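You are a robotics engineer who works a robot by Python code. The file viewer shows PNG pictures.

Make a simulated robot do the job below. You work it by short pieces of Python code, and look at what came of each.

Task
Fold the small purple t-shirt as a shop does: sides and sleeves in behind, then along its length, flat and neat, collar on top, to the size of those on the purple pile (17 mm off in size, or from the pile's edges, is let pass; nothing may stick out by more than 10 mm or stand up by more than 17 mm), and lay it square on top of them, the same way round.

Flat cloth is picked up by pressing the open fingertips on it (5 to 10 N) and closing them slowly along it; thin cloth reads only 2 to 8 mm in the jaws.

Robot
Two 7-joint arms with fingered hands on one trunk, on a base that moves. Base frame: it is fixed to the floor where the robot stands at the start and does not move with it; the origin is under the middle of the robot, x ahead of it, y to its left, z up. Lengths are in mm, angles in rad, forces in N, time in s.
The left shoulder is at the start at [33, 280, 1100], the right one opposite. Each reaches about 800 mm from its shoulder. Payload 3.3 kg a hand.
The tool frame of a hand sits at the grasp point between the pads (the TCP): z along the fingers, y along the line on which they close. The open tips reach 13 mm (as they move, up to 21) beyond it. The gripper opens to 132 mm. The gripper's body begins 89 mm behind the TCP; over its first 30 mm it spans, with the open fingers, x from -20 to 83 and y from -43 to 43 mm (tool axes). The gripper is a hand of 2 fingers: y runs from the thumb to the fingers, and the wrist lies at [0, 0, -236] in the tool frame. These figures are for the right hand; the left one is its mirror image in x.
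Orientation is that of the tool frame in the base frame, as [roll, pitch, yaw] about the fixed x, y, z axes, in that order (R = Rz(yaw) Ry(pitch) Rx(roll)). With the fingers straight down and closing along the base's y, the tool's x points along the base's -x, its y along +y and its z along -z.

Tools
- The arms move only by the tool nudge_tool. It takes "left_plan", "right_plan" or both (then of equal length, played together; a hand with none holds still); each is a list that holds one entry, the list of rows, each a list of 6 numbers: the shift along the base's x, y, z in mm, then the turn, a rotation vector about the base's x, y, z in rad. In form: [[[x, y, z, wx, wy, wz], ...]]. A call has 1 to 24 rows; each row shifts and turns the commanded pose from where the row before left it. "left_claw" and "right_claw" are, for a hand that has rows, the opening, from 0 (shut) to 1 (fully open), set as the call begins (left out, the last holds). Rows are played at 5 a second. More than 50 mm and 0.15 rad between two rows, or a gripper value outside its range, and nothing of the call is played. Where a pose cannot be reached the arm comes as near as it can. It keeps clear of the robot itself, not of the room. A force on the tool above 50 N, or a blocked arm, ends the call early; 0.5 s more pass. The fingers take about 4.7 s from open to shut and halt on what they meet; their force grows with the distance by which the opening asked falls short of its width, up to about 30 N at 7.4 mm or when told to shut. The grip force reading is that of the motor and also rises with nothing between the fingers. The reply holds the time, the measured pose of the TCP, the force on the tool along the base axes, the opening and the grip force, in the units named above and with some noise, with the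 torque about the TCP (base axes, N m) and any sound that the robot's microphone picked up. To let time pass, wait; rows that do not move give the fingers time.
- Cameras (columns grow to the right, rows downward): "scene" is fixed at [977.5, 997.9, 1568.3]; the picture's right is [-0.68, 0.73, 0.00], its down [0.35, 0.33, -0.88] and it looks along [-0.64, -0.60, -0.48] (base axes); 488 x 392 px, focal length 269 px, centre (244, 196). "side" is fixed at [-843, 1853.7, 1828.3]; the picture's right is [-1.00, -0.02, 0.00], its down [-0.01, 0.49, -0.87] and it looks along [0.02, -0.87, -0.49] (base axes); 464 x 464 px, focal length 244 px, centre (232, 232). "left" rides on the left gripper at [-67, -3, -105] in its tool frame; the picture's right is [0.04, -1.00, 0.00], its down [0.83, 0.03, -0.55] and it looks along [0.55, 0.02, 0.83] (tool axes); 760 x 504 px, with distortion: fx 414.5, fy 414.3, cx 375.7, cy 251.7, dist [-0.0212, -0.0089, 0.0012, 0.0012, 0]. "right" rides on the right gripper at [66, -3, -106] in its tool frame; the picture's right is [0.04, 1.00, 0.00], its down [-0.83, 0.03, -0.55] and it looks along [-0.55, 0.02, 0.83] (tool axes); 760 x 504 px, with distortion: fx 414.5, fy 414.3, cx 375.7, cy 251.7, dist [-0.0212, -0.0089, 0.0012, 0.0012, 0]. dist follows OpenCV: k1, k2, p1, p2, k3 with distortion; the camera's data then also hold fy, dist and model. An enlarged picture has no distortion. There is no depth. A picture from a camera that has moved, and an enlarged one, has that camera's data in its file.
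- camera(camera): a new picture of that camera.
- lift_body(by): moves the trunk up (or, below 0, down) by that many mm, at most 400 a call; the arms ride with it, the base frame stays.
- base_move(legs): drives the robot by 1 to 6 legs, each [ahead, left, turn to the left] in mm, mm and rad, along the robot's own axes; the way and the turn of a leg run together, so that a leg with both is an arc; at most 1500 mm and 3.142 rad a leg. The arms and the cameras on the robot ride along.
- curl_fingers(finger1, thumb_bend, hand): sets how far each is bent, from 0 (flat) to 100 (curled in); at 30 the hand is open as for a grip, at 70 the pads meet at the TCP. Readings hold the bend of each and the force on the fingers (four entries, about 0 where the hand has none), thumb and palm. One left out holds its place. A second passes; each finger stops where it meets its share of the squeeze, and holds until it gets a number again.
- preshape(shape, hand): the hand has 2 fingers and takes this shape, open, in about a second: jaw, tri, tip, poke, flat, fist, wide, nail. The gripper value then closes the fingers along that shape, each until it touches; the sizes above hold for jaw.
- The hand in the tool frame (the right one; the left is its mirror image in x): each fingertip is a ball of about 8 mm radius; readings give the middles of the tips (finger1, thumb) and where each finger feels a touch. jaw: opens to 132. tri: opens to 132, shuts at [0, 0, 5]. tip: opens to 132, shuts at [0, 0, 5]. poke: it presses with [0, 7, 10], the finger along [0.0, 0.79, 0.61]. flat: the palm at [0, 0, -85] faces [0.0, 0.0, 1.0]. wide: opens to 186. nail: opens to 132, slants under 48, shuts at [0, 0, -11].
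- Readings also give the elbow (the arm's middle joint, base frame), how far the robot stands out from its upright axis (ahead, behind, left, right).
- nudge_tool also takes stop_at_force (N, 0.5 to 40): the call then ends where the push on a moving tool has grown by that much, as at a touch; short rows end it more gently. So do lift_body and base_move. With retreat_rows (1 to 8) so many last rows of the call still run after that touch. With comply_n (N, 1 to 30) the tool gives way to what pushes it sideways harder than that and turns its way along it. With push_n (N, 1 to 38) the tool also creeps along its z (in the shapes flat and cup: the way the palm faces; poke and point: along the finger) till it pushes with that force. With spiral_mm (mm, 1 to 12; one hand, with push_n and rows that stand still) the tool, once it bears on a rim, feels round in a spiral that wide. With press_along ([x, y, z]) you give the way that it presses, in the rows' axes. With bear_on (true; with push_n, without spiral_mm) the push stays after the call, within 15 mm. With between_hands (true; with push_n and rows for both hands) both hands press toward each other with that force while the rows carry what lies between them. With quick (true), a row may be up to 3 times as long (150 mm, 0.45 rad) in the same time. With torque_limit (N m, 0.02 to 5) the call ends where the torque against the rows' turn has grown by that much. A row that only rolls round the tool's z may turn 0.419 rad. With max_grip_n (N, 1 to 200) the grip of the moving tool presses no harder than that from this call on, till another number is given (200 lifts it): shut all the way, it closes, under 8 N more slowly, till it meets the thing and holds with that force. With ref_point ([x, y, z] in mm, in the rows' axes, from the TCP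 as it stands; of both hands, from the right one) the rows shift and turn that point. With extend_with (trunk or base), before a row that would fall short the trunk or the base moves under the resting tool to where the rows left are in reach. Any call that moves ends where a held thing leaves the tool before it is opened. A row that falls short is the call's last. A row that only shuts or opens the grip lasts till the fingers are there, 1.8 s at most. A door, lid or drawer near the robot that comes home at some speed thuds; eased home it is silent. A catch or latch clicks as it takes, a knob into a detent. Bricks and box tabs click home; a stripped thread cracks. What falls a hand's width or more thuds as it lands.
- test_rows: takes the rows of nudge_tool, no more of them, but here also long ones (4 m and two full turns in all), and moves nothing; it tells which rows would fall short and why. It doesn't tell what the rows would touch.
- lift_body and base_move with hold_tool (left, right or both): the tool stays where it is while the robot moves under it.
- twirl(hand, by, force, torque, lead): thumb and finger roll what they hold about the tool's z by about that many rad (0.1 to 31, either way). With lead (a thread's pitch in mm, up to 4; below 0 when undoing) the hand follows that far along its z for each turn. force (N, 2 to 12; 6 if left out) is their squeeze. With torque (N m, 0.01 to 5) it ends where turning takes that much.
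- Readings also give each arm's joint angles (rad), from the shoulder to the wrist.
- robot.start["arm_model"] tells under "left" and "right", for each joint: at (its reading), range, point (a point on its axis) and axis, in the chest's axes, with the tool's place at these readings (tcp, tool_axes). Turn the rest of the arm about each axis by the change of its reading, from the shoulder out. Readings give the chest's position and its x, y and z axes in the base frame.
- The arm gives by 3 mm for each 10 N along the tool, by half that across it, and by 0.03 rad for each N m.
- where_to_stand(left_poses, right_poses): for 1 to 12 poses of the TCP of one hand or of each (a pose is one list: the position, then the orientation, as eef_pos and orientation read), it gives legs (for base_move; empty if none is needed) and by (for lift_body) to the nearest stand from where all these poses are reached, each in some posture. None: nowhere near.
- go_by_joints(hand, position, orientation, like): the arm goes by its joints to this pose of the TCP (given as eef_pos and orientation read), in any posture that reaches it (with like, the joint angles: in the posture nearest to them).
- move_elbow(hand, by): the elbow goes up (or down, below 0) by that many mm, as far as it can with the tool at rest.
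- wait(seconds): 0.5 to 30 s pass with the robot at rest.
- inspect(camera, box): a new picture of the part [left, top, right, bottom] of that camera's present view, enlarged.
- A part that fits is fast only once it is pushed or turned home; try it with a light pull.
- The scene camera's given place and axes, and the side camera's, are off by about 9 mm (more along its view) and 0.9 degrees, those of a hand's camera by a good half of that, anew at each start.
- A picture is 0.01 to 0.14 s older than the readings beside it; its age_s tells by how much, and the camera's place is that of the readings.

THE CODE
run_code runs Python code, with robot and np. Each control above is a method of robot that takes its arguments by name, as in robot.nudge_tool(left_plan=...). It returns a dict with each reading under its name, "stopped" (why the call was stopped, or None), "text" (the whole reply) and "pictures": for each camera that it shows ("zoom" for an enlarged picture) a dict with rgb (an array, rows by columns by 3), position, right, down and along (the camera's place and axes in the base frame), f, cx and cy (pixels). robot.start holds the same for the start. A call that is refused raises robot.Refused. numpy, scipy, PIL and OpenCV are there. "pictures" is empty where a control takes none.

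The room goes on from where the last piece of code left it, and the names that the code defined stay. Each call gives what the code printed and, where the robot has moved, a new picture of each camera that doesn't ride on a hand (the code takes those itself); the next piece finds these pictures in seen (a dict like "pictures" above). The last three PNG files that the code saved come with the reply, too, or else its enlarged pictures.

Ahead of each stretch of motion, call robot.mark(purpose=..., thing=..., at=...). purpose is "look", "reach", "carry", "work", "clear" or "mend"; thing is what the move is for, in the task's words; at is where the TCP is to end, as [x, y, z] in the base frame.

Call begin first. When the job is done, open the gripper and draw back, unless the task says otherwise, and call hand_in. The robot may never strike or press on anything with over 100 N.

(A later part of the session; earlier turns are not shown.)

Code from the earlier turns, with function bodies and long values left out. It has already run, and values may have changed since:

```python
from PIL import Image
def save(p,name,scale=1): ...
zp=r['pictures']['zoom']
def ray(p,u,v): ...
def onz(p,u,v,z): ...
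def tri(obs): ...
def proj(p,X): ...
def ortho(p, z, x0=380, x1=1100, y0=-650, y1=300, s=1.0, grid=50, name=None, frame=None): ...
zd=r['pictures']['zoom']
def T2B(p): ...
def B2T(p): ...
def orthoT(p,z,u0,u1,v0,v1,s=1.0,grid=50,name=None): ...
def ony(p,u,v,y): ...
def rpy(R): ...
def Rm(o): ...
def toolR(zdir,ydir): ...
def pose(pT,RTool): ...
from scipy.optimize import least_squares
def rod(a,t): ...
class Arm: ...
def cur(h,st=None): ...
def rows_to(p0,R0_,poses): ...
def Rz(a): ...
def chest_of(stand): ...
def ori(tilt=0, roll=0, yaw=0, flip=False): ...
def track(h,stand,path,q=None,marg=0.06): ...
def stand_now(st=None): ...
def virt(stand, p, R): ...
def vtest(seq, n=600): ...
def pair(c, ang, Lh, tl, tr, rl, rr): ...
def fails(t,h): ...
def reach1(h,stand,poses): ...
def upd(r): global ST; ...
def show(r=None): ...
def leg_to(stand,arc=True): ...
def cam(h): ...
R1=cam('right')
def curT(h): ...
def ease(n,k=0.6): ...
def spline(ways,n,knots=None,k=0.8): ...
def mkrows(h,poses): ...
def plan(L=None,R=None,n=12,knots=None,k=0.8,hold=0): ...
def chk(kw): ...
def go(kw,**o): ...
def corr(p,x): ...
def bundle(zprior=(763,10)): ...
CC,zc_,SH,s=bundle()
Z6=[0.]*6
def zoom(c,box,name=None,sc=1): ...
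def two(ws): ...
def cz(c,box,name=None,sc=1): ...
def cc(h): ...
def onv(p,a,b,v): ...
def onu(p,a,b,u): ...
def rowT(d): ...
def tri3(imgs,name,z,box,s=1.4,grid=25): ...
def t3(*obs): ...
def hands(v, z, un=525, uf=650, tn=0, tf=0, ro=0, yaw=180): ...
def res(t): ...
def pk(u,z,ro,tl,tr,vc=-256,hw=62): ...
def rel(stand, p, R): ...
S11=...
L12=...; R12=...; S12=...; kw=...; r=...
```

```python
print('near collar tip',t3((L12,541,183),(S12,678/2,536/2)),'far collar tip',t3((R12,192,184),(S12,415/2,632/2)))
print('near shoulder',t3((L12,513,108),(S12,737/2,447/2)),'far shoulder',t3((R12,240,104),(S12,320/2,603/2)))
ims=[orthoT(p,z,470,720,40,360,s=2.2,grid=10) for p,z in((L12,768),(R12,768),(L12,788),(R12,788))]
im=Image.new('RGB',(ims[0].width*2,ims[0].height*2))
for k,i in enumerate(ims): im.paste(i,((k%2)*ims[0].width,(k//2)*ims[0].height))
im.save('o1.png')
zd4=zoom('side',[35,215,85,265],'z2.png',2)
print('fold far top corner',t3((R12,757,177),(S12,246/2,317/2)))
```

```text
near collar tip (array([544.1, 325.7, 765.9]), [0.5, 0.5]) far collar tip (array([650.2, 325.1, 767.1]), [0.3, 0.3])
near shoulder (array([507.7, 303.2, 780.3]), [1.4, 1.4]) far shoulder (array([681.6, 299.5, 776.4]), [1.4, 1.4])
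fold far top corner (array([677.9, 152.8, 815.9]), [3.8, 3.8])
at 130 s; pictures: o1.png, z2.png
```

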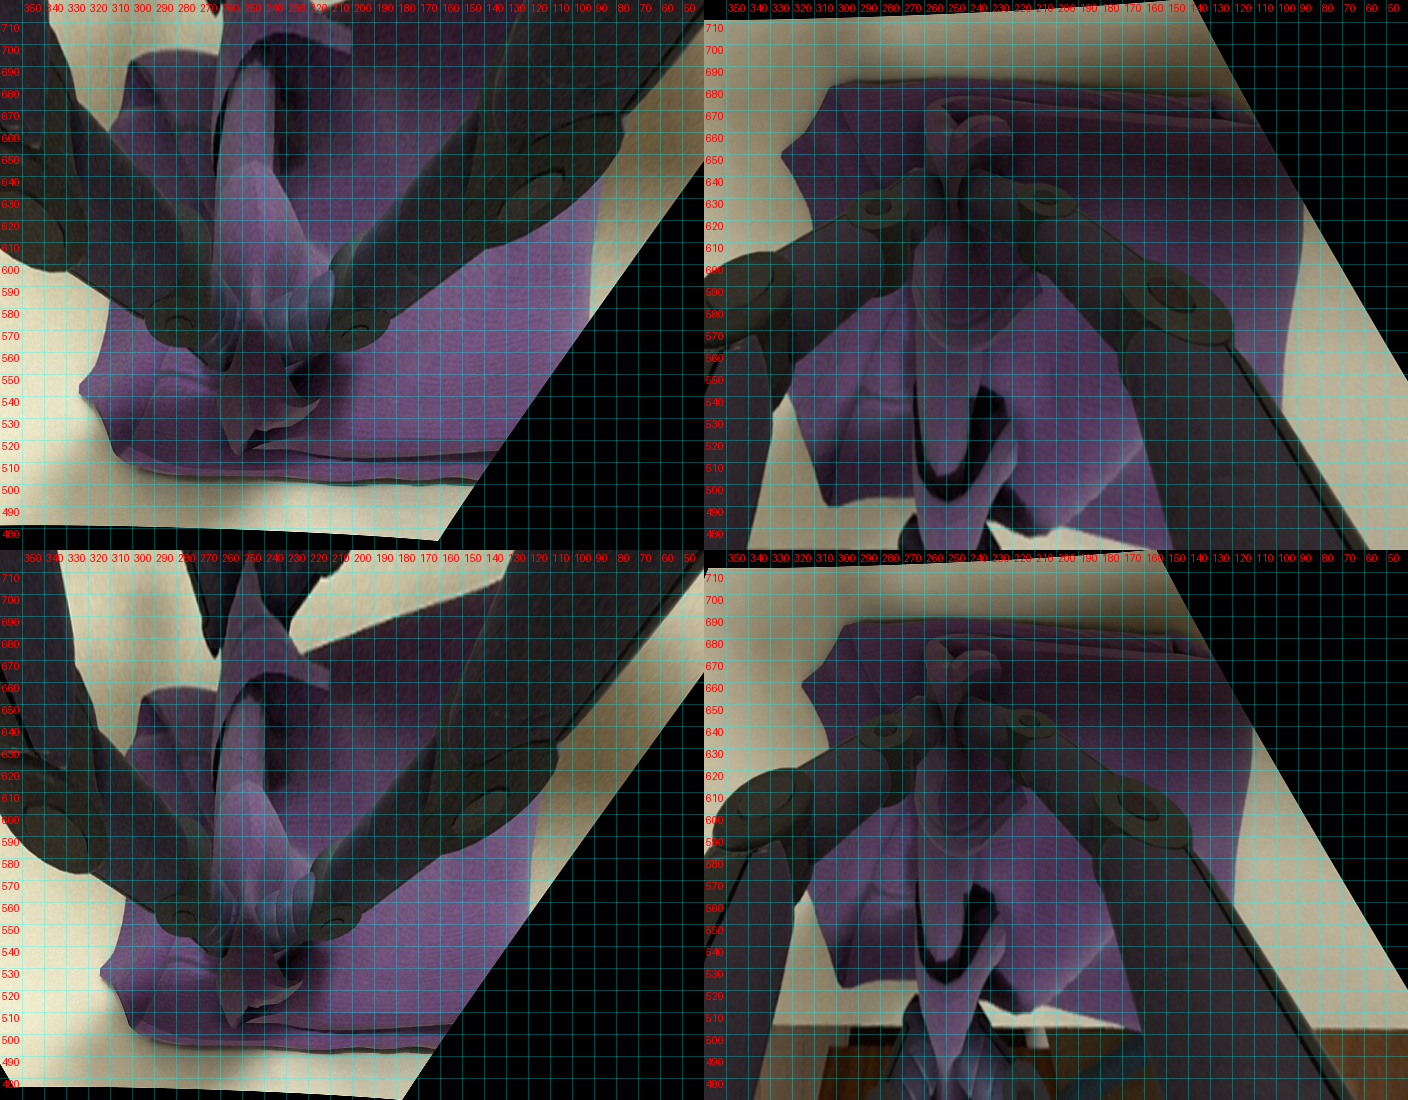

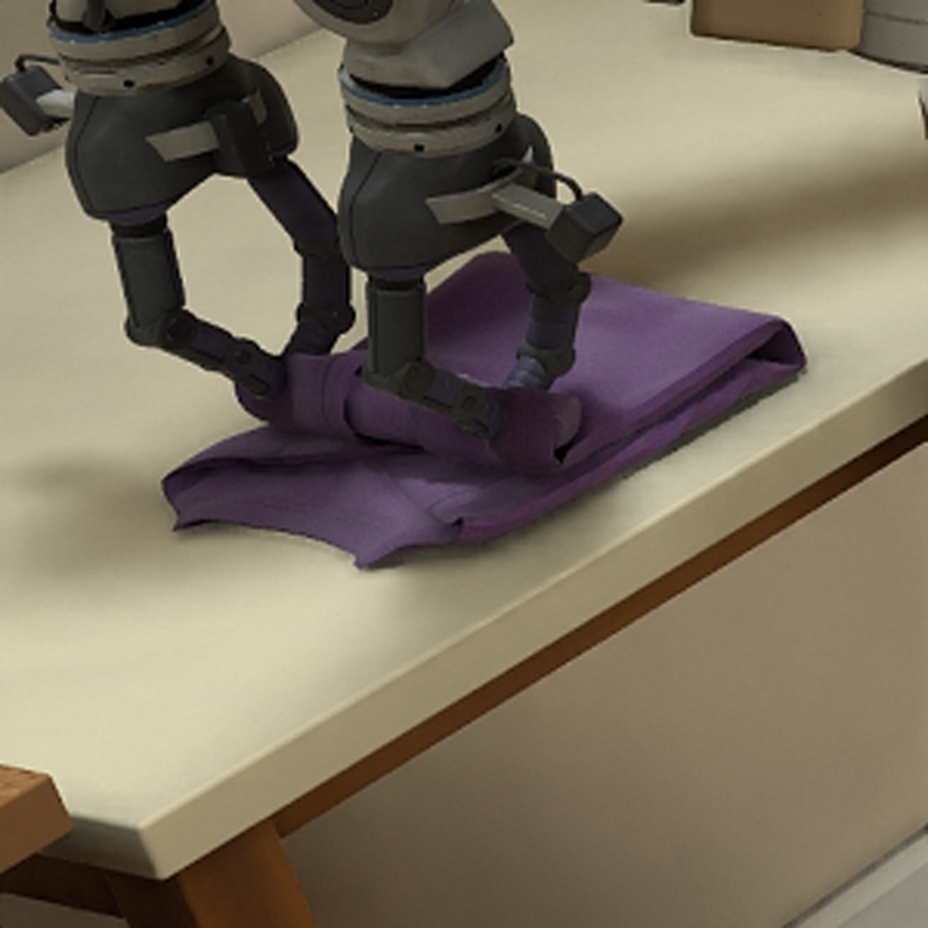

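```python
obs=[(zd4,(362/2,566/2),[544.1,325.7,765.9]),(zd4,(177/2,528/2),[650.2,325.1,767.1]),(zd4,(460/2,520/2),[507.7,303.2,780.3]),
 (zd,(421/2,459/2),[525.6,301.1,764]),(zd,(640/2,334/2),[522.3,-29.4,764]),(zd,(114/2,457/2),[864.7,396.6,764]),(zd,(222/2,443/2),[771.8,341.3,764]),(zd,(495/2,272/2),[859.5,-124,764]),(zd,(511/2,295/2),[769.6,-68.9,764]),(zd,(214/2,364/2),[973.3,188.5,764]),(zd,(295/2,325/2),[973.6,81.2,764])]
def rs(x):
    out=[]
    for p,uv,P in obs: out+=list((proj(corr(p,x),T2B(P))[0]-uv)/(p['f']/2000*1.5))
    return np.r_[out,x[:3]/6,x[3:]/0.011]
s=least_squares(rs,np.zeros(6),x_scale='jac'); CC['side']=s.x; print(s.x[:3],s.x[3:]*1000,np.round(s.fun,1))
zd4c=corr(zd4,CC['side'])
for px in [(806,365),(787,322),(770,318),(800,372),(700,365),(620,425),(560,462)]: print(px,onu(zd4c,px[0]/2,px[1]/2,500))
for px in [(500,251),(515,256),(480,255),(430,290)]: print(px,onu(zd4c,px[0]/2,px[1]/2,674))
```

```text
[ 2.5 -0.9 -3.6] [ 6.4 11.9 -2.9] [-0.2 -0.9 -1.5 -1.   0.3  0.4  0.   0.2  1.  -0.9 -0.3  0.5  0.2  1.9
 -1.2 -0.3  1.6  1.   1.1 -1.2 -0.8  0.2  0.4 -0.1 -0.6  0.6  1.1 -0.3]
(806, 365) [500.  126.6 765.3]
(787, 322) [500.  128.8 789.7]
(770, 318) [500.  136.5 795.9]
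(800, 372) [500.  130.7 763.7]
(700, 365) [500.  177.7 792.9]
(620, 425) [500.  224.3 786.7]
(560, 462) [500.  256.9 785.7]
(500, 251) [674.  120.8 797.5]
(515, 256) [674.  114.6 791.6]
(480, 255) [674.  130.9 800.4]
(430, 290) [674.  159.9 796.4]
at 130 s; pictures: none, as the robot has not moved
```

```python
zq2=cz('scene',[56,196,116,236],'z1.png',2)
R1c=corr(R1,CC['right']); zpc=corr(zp,CC['right'])
ims=[orthoT(p,z,620,910,-380,-130,s=2.2,grid=10) for p,z in((R1c,796),(zpc,796),(zq2,796))]
im=Image.new('RGB',(ims[0].width*3,ims[0].height))
for k,i in enumerate(ims): im.paste(i,(k*ims[0].width,0))
im.save('o1.png')
```

```text
at 130 s; pictures: z1.png, o1.png
```

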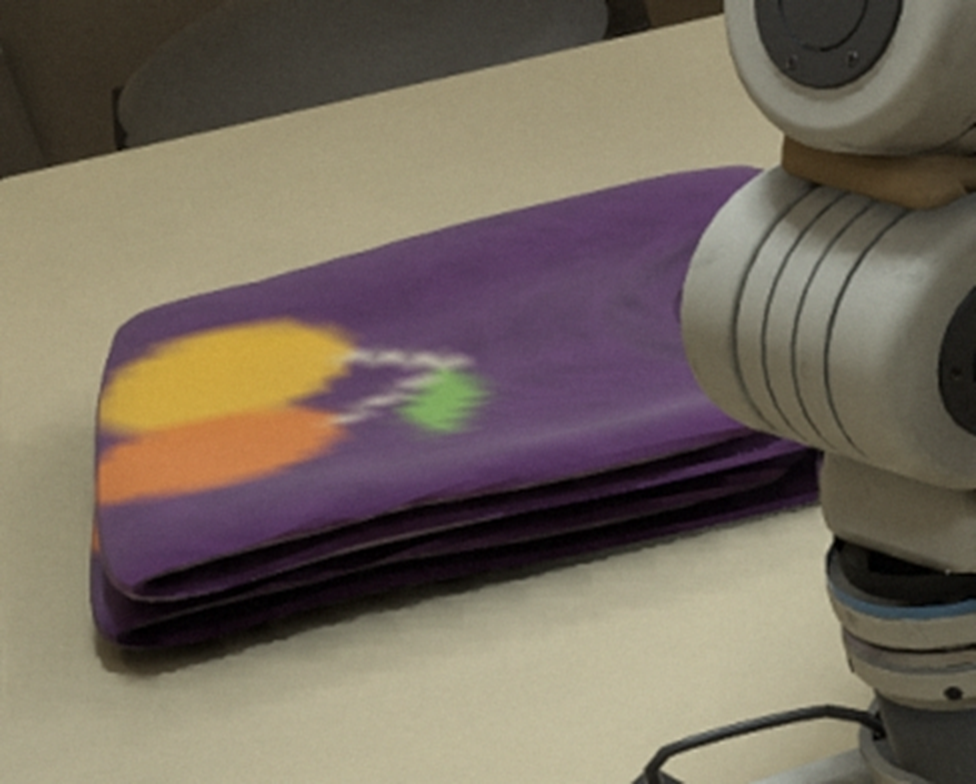

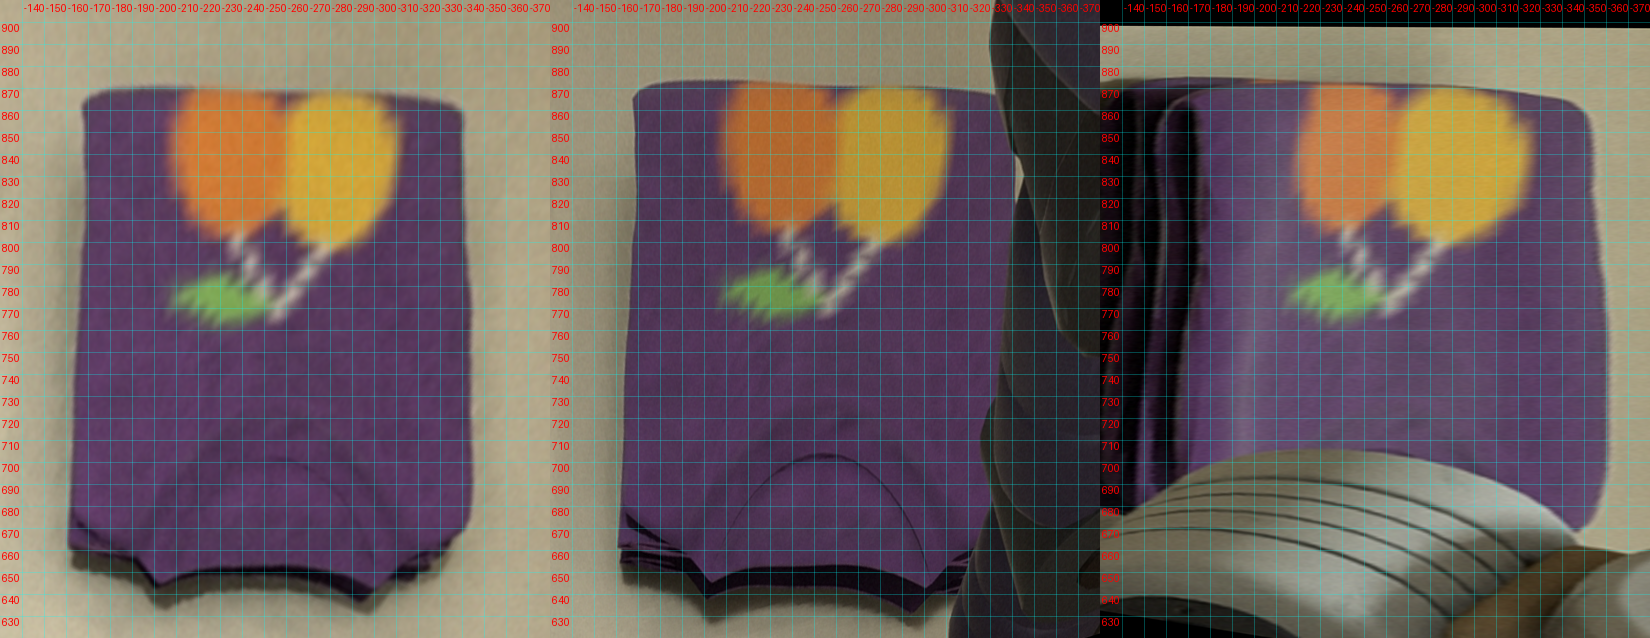

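```python
kw=plan(L=[([530,248,812],ori(-12,0,180)),([530,240,805],ori(-12,0,180))],R=[([654,247,812],ori(0,0,180)),([654,239,805],ori(0,0,180))],n=6)
r=go(kw)
if r:
    zd5=cz('side',[35,215,85,265],'z0.png',2)
    robot.mark(purpose='clear',thing='small purple t-shirt',at=[float(x) for x in T2B([530,240,808])])
    rows=[rowT([0,0,0.5])]*6+[Z6]*3
    r=upd(robot.nudge_tool(left_plan=[rows],right_plan=[rows],left_claw=56/132,right_claw=56/132)); show(r)
    L12=cc('left');R12=cc('right');save(L12,'l.png');save(R12,'r.png'); zd5=cz('side',[35,215,85,265],'z2.png',2)
```

```text
left_plan max step 4.3 0.001
right_plan max step 4.3 0.001
every row is in reach
t 132.0 stopped None stand [287.   33.8  35.1   0. ] chest [303.5, -33.4, 1100.0]
  left T [530.  240.9 805.2] zdir [ 0.2 -0.  -1. ] F [-0.9 -0.5  0.5] gap 8.4 gf 30.3 tips [[0.2, 15.3, 3.2], [-0.6, -2.8, 3.0]] ff [0.1, 0.0, 0.0, 0.1, 0.1, 0.1]
  right T [654.1 238.5 805.3] zdir [-0. -0. -1.] F [-0.1  0.2 -0.2] gap 5.9 gf 30.0 tips [[0.0, 13.9, 3.9], [0.3, -5.0, 3.9]] ff [0.0, 0.0, 0.0, 0.0, 0.0, 0.0]
t 134.6 stopped None stand [287.   33.8  35.1   0. ] chest [303.5, -33.4, 1100.0]
  left T [529.7 241.  808.3] zdir [ 0.2 -0.  -1. ] F [-0.3 -0.5  0.2] gap 55.2 gf 0.0 tips [[0.0, 36.4, 5.7], [0.0, -35.9, 4.8]] ff [0.1, 0.1, 0.0, 0.0, 0.1, 0.1]
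  right T [654.2 238.7 808.1] zdir [-0. -0. -1.] F [-0.1  0.3 -0.1] gap 57.4 gf 0.1 tips [[0.0, 37.8, 5.5], [-0.3, -36.7, 5.0]] ff [0.0, 0.1, 0.0, 0.0, 0.0, 0.0]
at 135 s; pictures: scene, side, l.png, r.png, z2.png
```

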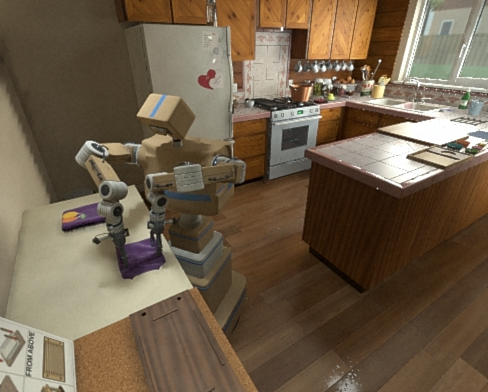

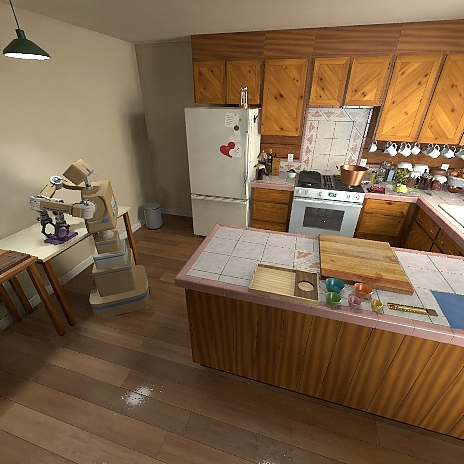

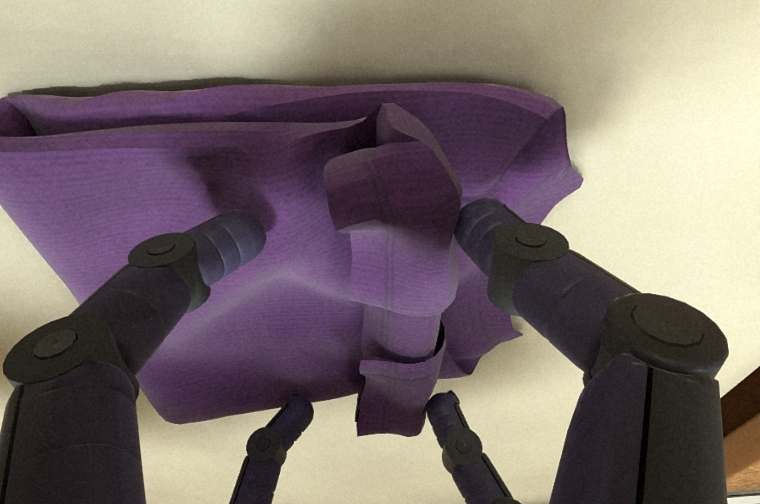

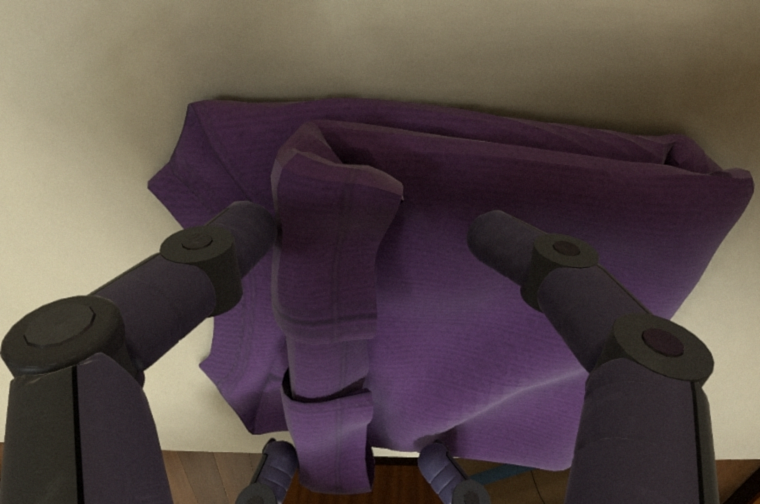

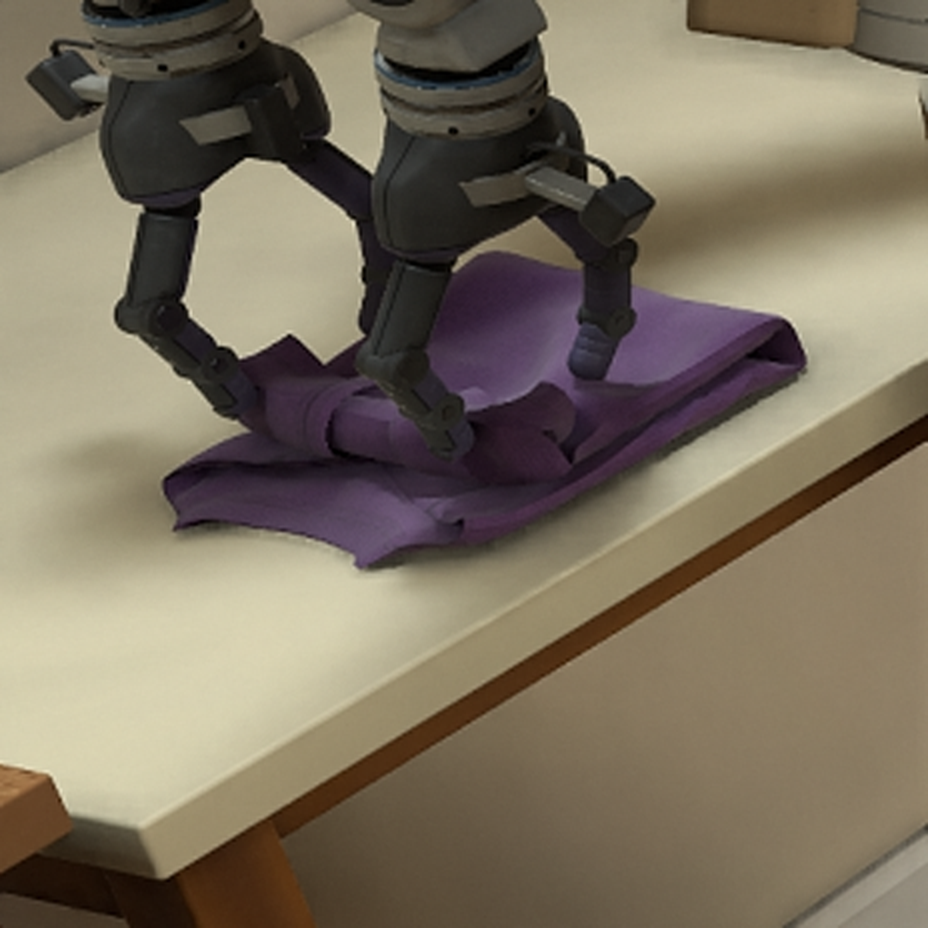

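```python
S13=cz('scene',[105,235,175,291],'z1.png',2)
print('flapA inner corner',t3((L12,351,302),(R12,373,391)))
print('flapB inner corner',t3((L12,360,362),(R12,377,337)))
print('far corner',t3((R12,402,185),(zd5,291/2,335/2)),'near corner',t3((L12,325,160),(zd5,575/2,400/2)))
print('crest mid', t3((L12,441,325),(R12,287,360)))
zoom('left',[200,80,540,440],'z2.png'); zoom('right',[200,100,540,480],'z3.png')
```

```text
flapA inner corner (array([572.2, 235.7, 799.4]), [0.1, 0.1])
flapB inner corner (array([608.7, 236.3, 804.1]), [0.7, 0.7])
far corner (array([671.4, 231. , 809.9]), [0.4, 0.4]) near corner (array([507.1, 234.3, 804.1]), [0.6, 0.6])
crest mid (array([589.5, 270.9, 799. ]), [0.0, 0.0])
at 135 s; pictures: z1.png, z2.png, z3.png
```

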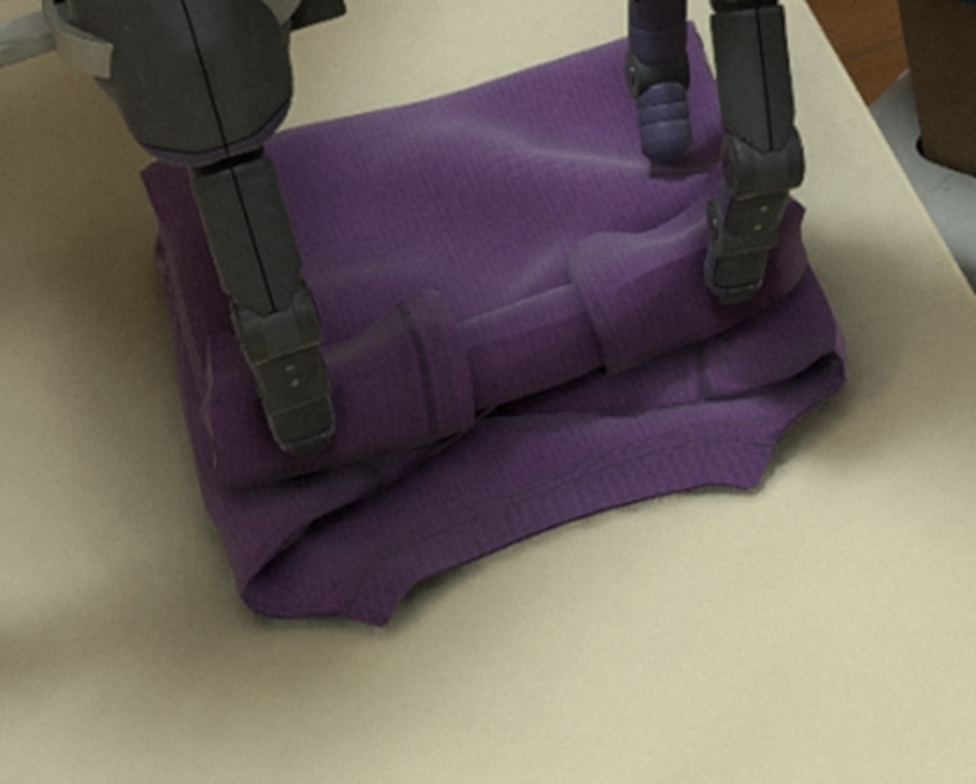

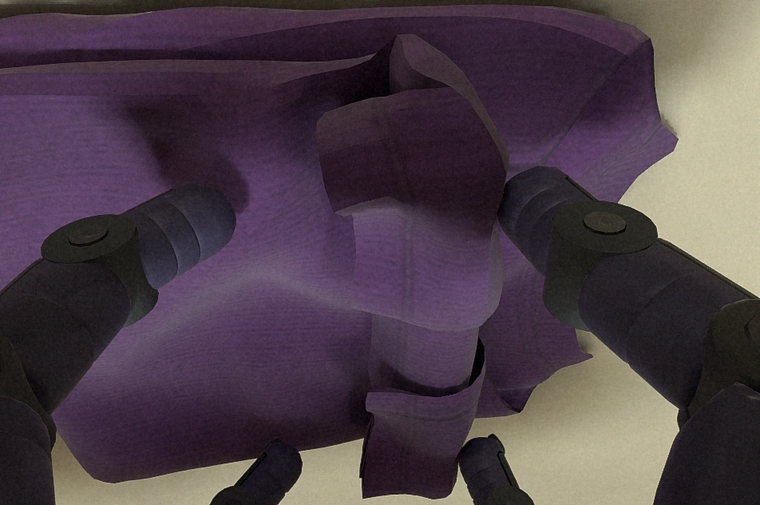

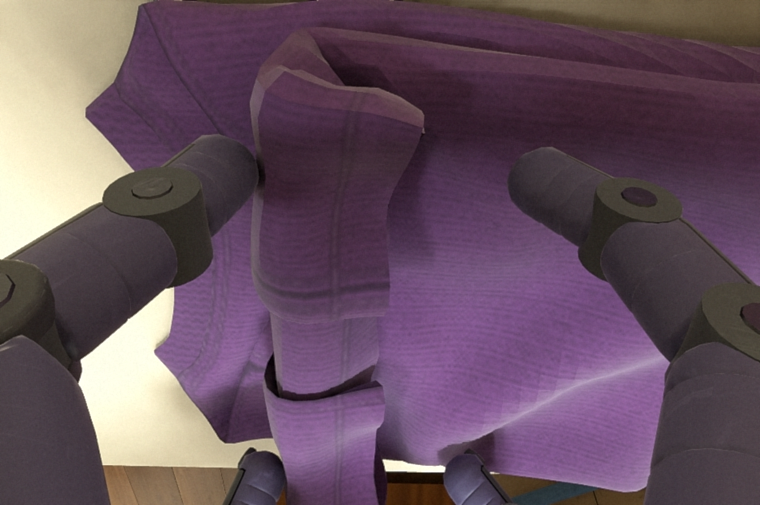

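```python
robot.mark(purpose='mend',thing='small purple t-shirt',at=[float(x) for x in T2B([530,266,802])])
kw=plan(L=[([530,248,801],ori(-12,-6,180)),([530,266,801],ori(-12,-8,180))],R=[([654,246,801],ori(0,-6,180)),([654,264,801],ori(0,-8,180))],n=10,knots=[0,0.3,1],k=0,hold=2)
r=go(kw,left_claw=0,right_claw=0)
if r:
    L13=cc('left');R13=cc('right');save(L13,'l.png');save(R13,'r.png'); zd5=cz('side',[35,215,85,265],'z2.png',2)
```

```text
left_plan max step 4.0 0.045
right_plan max step 4.0 0.045
every row is in reach
t 137.5 stopped None stand [287.   33.8  35.1   0. ] chest [303.5, -33.6, 1100.0]
  left T [530.3 265.  800.5] zdir [ 0.2  0.1 -1. ] F [-0.7 -0.5  0.5] gap 0.0 gf 29.9 tips [[-0.1, 11.6, 6.4], [0.7, -5.9, 5.5]] ff [0.1, 0.0, 0.1, 0.0, 0.0, 0.1]
  right T [653.4 263.7 801.1] zdir [-0.   0.1 -1. ] F [-0.4 -0.1 -0.2] gap 0.0 gf 29.6 tips [[0.6, 11.2, 6.0], [-0.3, -7.7, 5.1]] ff [0.0, 0.0, 0.1, 0.0, 0.0, 0.0]
at 138 s; pictures: scene, side, l.png, r.png, z2.png
```

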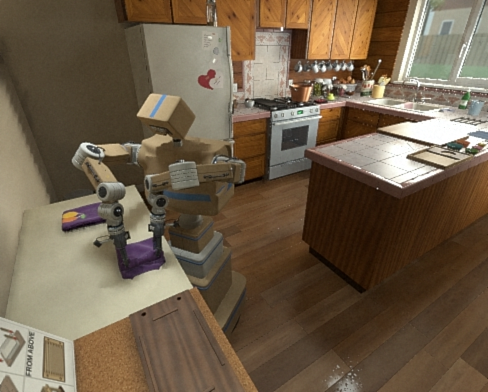

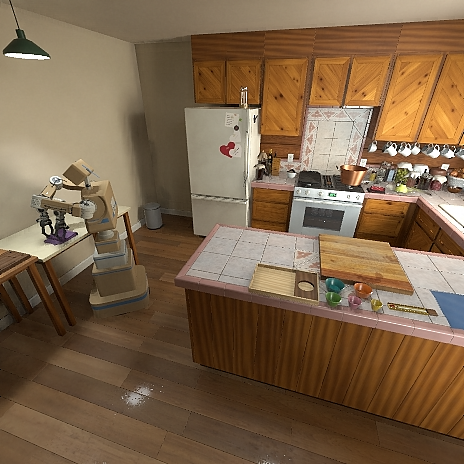

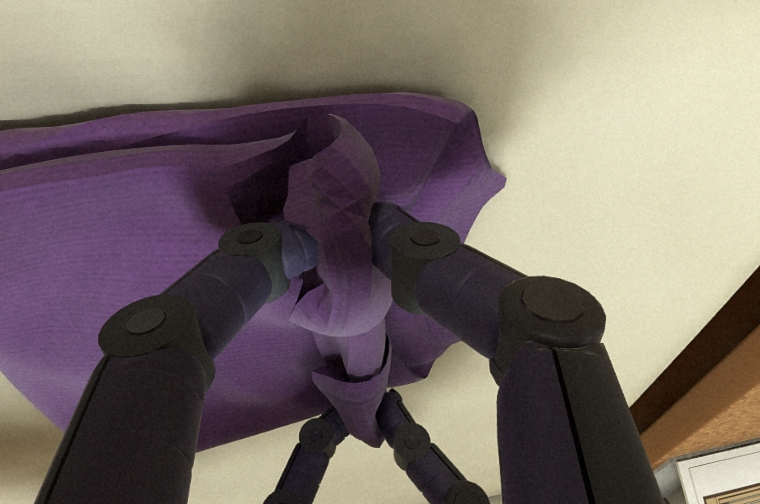

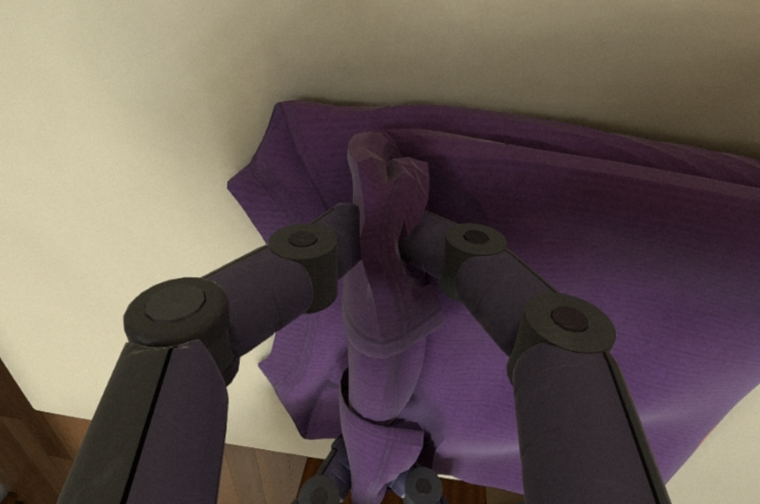

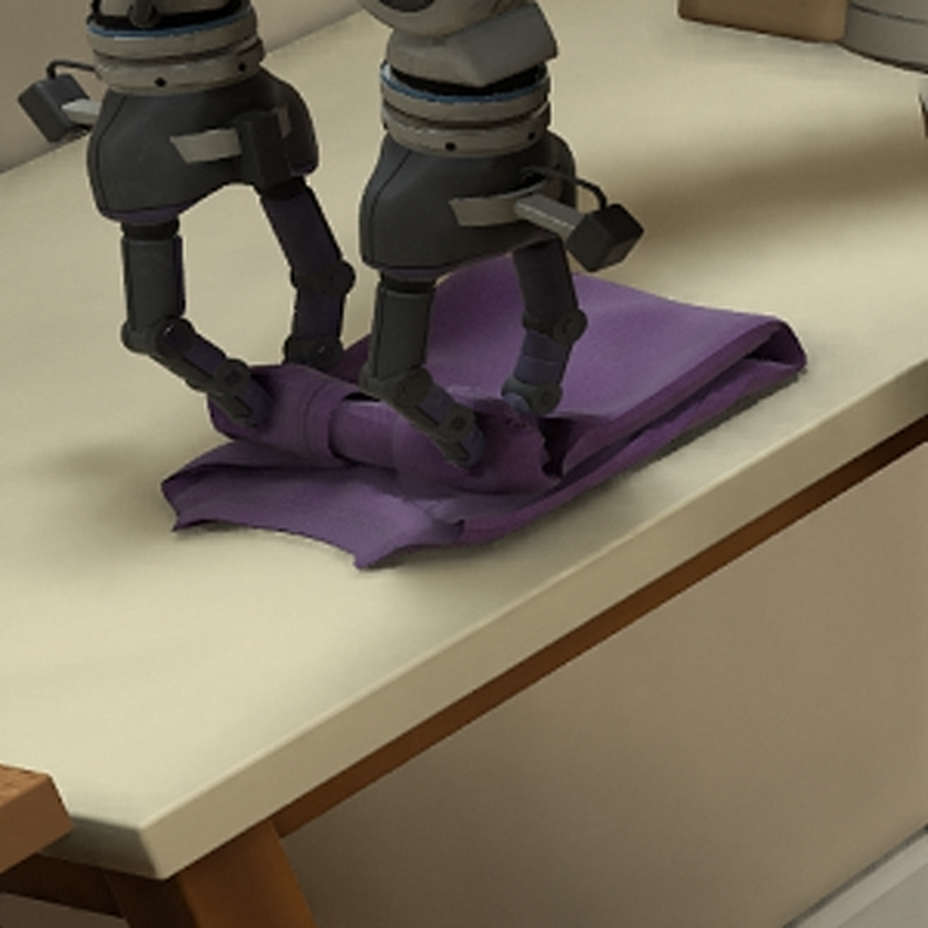

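```python
kw=plan(L=[([529,235,838],ori(-12,0,180))],R=[([653,233,838],ori(0,0,180))],n=7)
r=go(kw)
if r:
    L13=cc('left');R13=cc('right');save(L13,'l.png');save(R13,'r.png'); zd5=cz('side',[35,210,90,265],'z2.png',2)
```

```text
left_plan max step 9.9 0.029
right_plan max step 9.9 0.028
every row is in reach
t 139.5 stopped None stand [287.   33.8  35.1   0. ] chest [303.3, -33.4, 1100.3]
  left T [529.1 235.7 838.5] zdir [ 0.2  0.  -1. ] F [-0.6 -0.4  0.1] gap 0.0 gf 29.9 tips [[-0.1, 11.6, 6.4], [0.7, -5.9, 5.5]] ff [0.0, 0.0, 0.1, 0.0, 0.0, 0.1]
  right T [652.6 233.5 837.6] zdir [-0.  0. -1.] F [-0.4  0.4 -0.4] gap 0.0 gf 30.3 tips [[0.6, 11.2, 6.0], [-0.3, -7.7, 5.1]] ff [0.1, 0.0, 0.0, 0.0, 0.0, 0.0]
at 140 s; pictures: scene, side, l.png, r.png, z2.png
```

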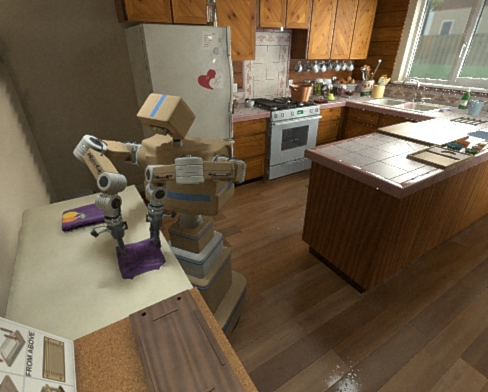

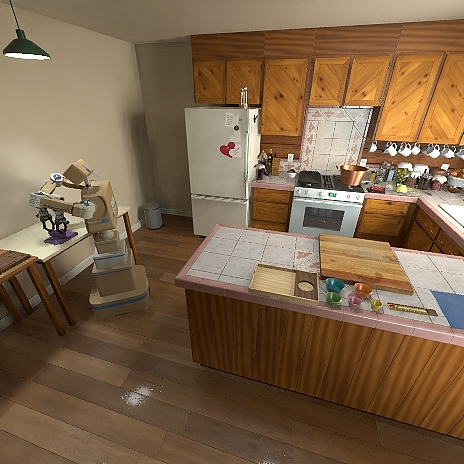

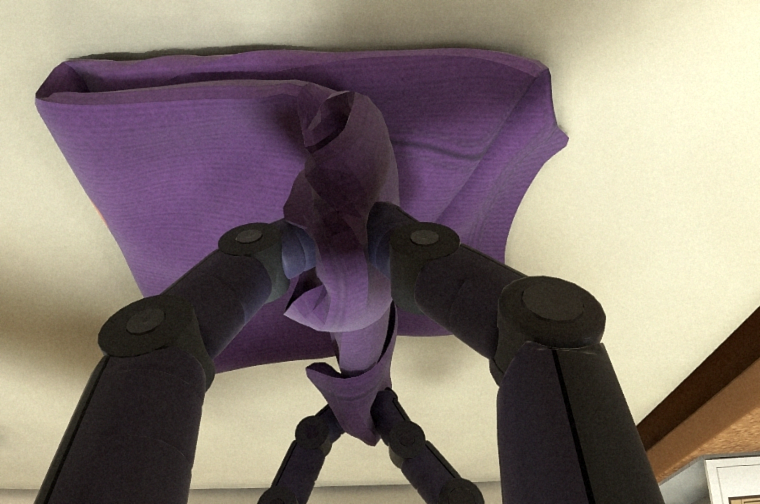

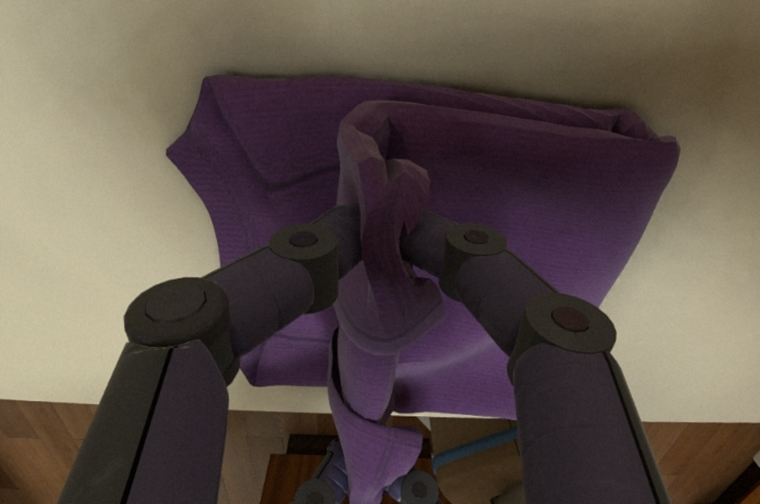

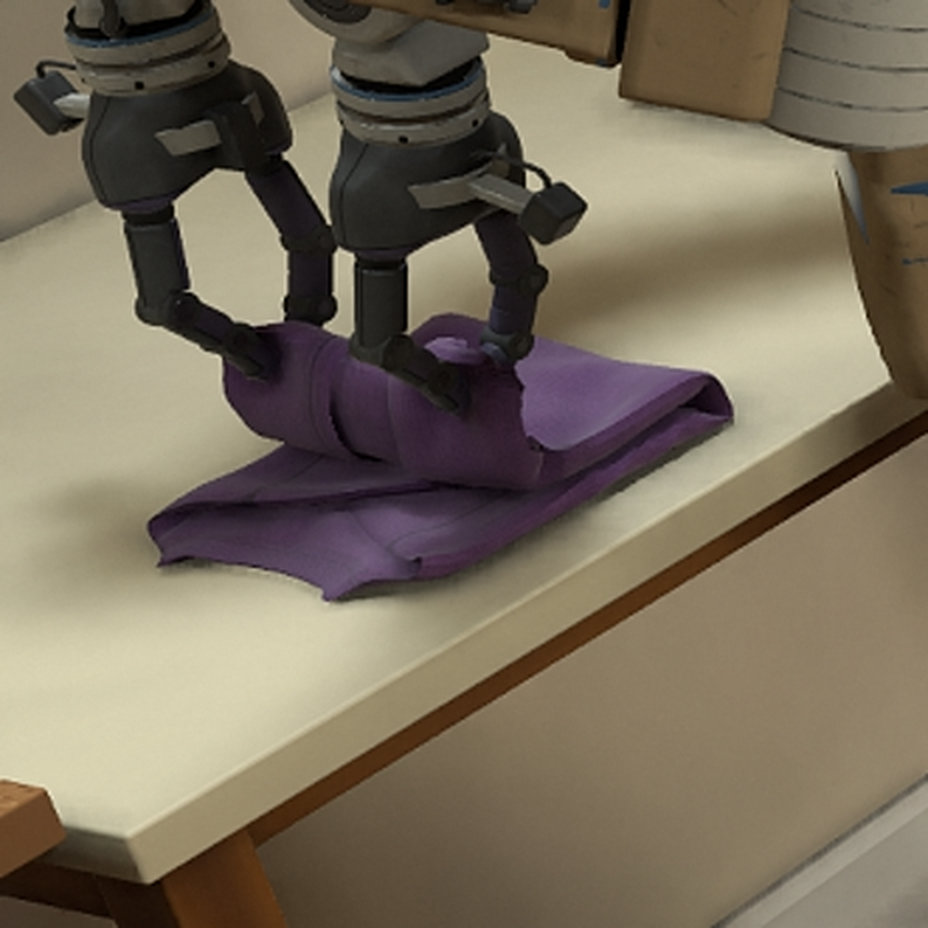

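```python
kw=plan(L=[([526,170,893],ori(-12,6,180)),([524,108,924],ori(-12,16,180))],R=[([650,168,893],ori(0,6,180)),([648,106,924],ori(0,16,180))],n=13)
r=go(kw)
if r:
    L13=cc('left');R13=cc('right');save(L13,'l.png');save(R13,'r.png'); zd6=cz('side',[35,205,95,265],'z2.png',2)
```

```text
left_plan max step 17.4 0.035
right_plan max step 17.5 0.034
every row is in reach
t 142.4 stopped None stand [287.   33.8  35.1   0. ] chest [303.0, -34.3, 1100.8]
  left T [524.1 107.3 924.3] zdir [ 0.2 -0.3 -0.9] F [-0.5 -1.   1. ] gap 0.0 gf 30.1 tips [[-0.1, 11.6, 6.4], [0.7, -5.9, 5.5]] ff [0.1, 0.0, 0.0, 0.0, 0.0, 0.0]
  right T [648.7 105.3 924.4] zdir [ 0.  -0.3 -1. ] F [-0.2  0.1 -0.3] gap 0.0 gf 30.1 tips [[0.6, 11.2, 6.0], [-0.1, -4.5, 4.8]] ff [0.1, 0.0, 0.0, 0.1, 0.0, 0.0]
at 143 s; pictures: scene, side, l.png, r.png, z2.png
```

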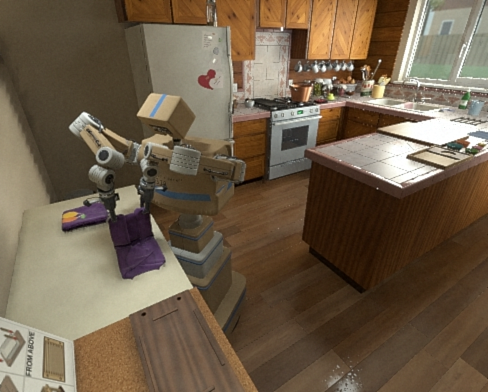

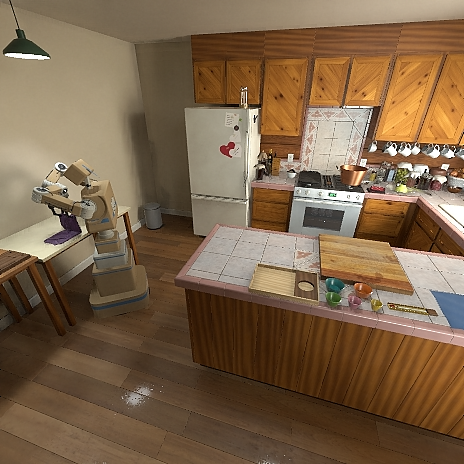

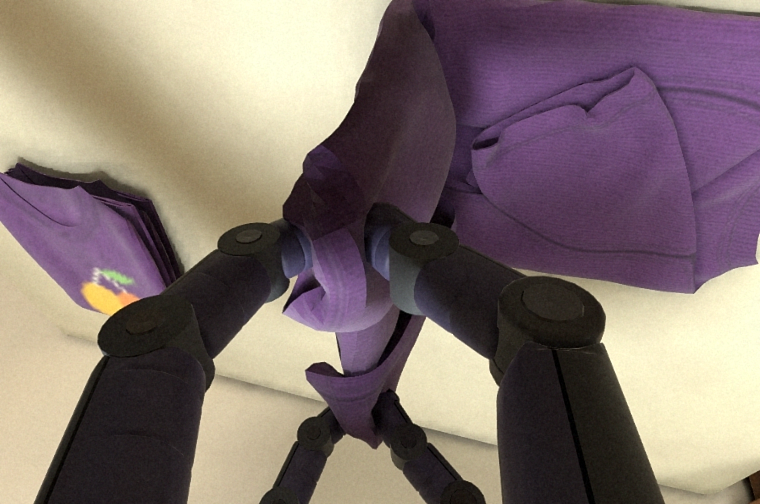

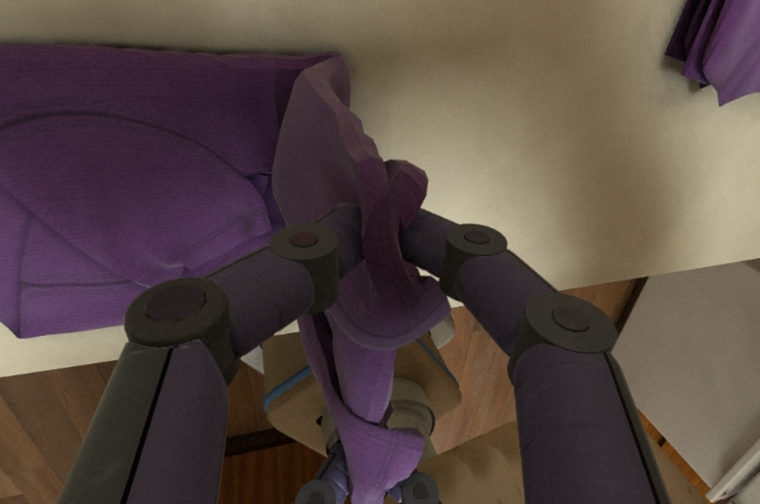

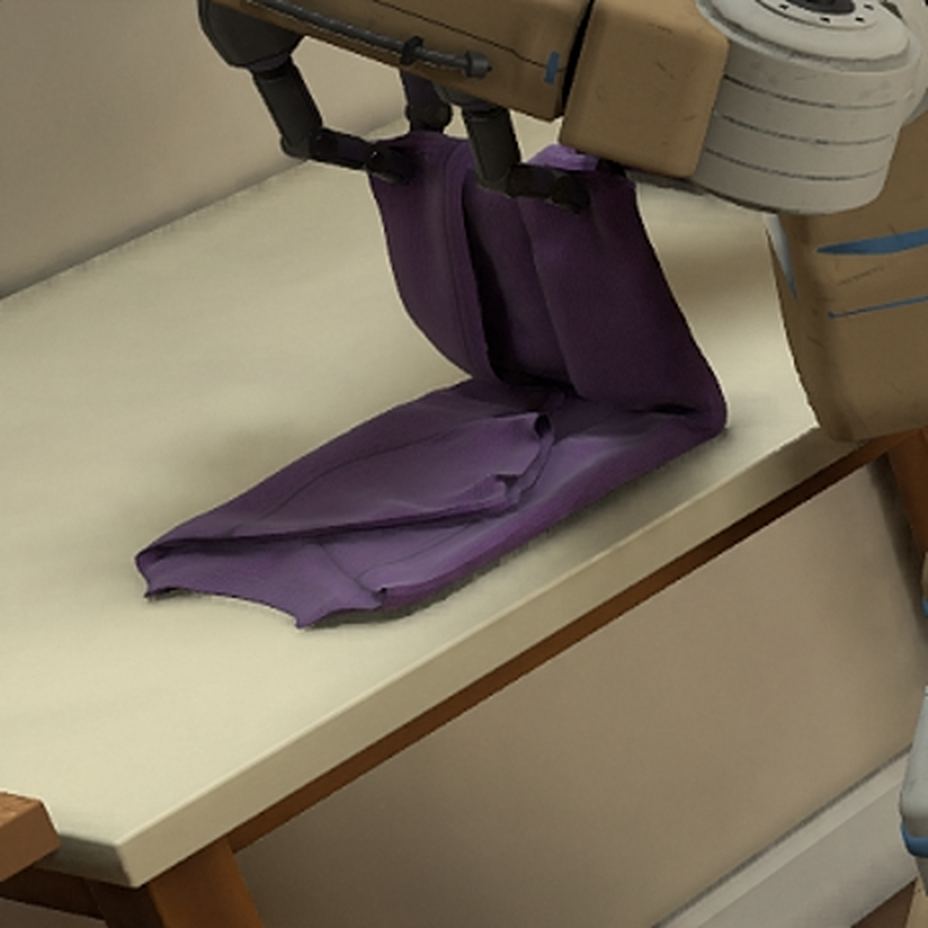

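```python
for px in [(726,425),(722,395),(697,345),(660,260),(632,175),(690,450),(303,627)]: print(px,onu(zd6,px[0]/2,px[1]/2,498))
print('tip',B2T(onz(zd6,303/2,627/2,766)))
for px in [(347,60),(340,55),(300,70),(330,100)]: print(px,onu(R13,*px,676))
S14=cz('scene',[95,195,185,295],'z1.png',2)
```

```text
(726, 425) [498.   88.5 767.4]
(722, 395) [498.   85.  785.3]
(697, 345) [498.   90.3 820.4]
(660, 260) [498.   95.7 877.1]
(632, 175) [498.   95.8 929.7]
(690, 450) [498.  115.5 765.3]
(303, 627) [498.  356.6 790.3]
tip [540.  328.1 766. ]
(347, 60) [676.  82. 784.]
(340, 55) [676.   82.1 765.7]
(300, 70) [676.  111.2 813.2]
(330, 100) [676.  107.9 873.4]
at 143 s; pictures: z1.png
```

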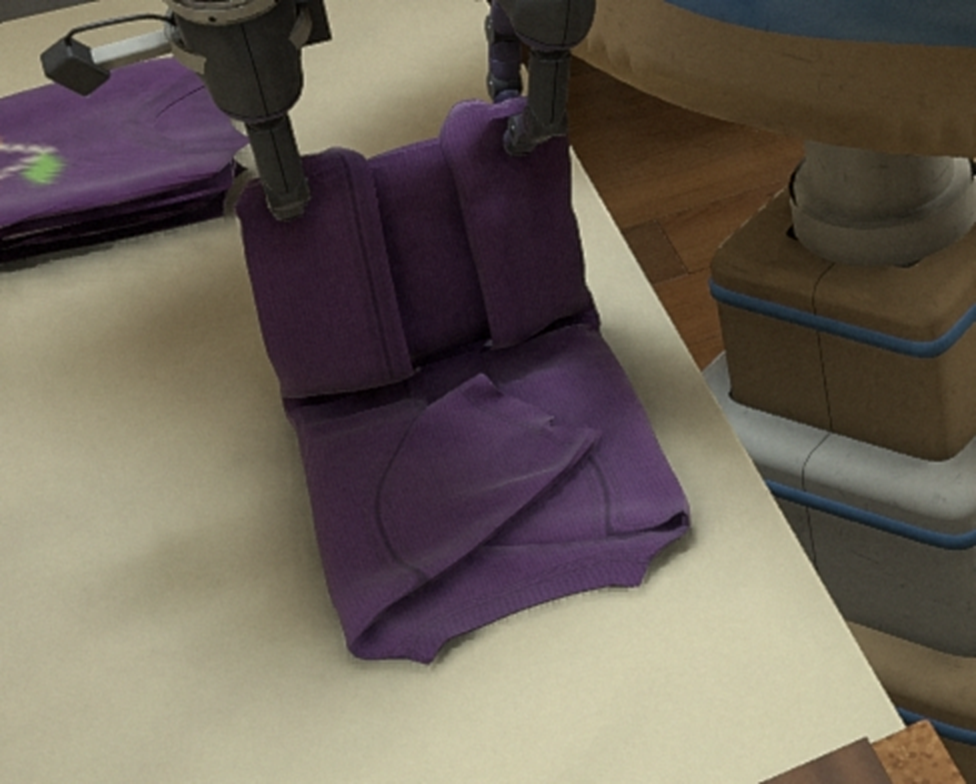

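```python
robot.mark(purpose='work',thing='small purple t-shirt',at=[float(x) for x in T2B([530,250,802])])
kw=plan(L=[([526,158,886],ori(-12,10,180)),([529,222,825],ori(-12,4,180))],R=[([650,156,886],ori(0,10,180)),([653,220,825],ori(0,4,180))],n=14)
r=go(kw)
if r:
    L13=cc('left');R13=cc('right');save(L13,'l.png');save(R13,'r.png'); zd6=cz('side',[35,215,85,265],'z2.png',2)
```

```text
left_plan max step 16.5 0.022
right_plan max step 16.5 0.021
every row is in reach
t 146.1 stopped None stand [287.   33.8  35.1   0. ] chest [303.4, -33.5, 1100.8]
  left T [528.8 222.9 824.5] zdir [ 0.2 -0.1 -1. ] F [-0.5 -0.4  0.5] gap 0.0 gf 29.9 tips [[-0.1, 11.6, 6.4], [0.7, -5.9, 5.5]] ff [0.0, 0.1, 0.0, 0.1, 0.0, 0.0]
  right T [652.4 221.  824.7] zdir [ 0.  -0.1 -1. ] F [-0.4 -0.  -0.4] gap 0.0 gf 30.3 tips [[0.6, 11.2, 6.0], [-0.5, -6.4, 5.0]] ff [0.0, 0.1, 0.1, 0.0, 0.0, 0.0]
at 146 s; pictures: scene, side, l.png, r.png, z2.png
```

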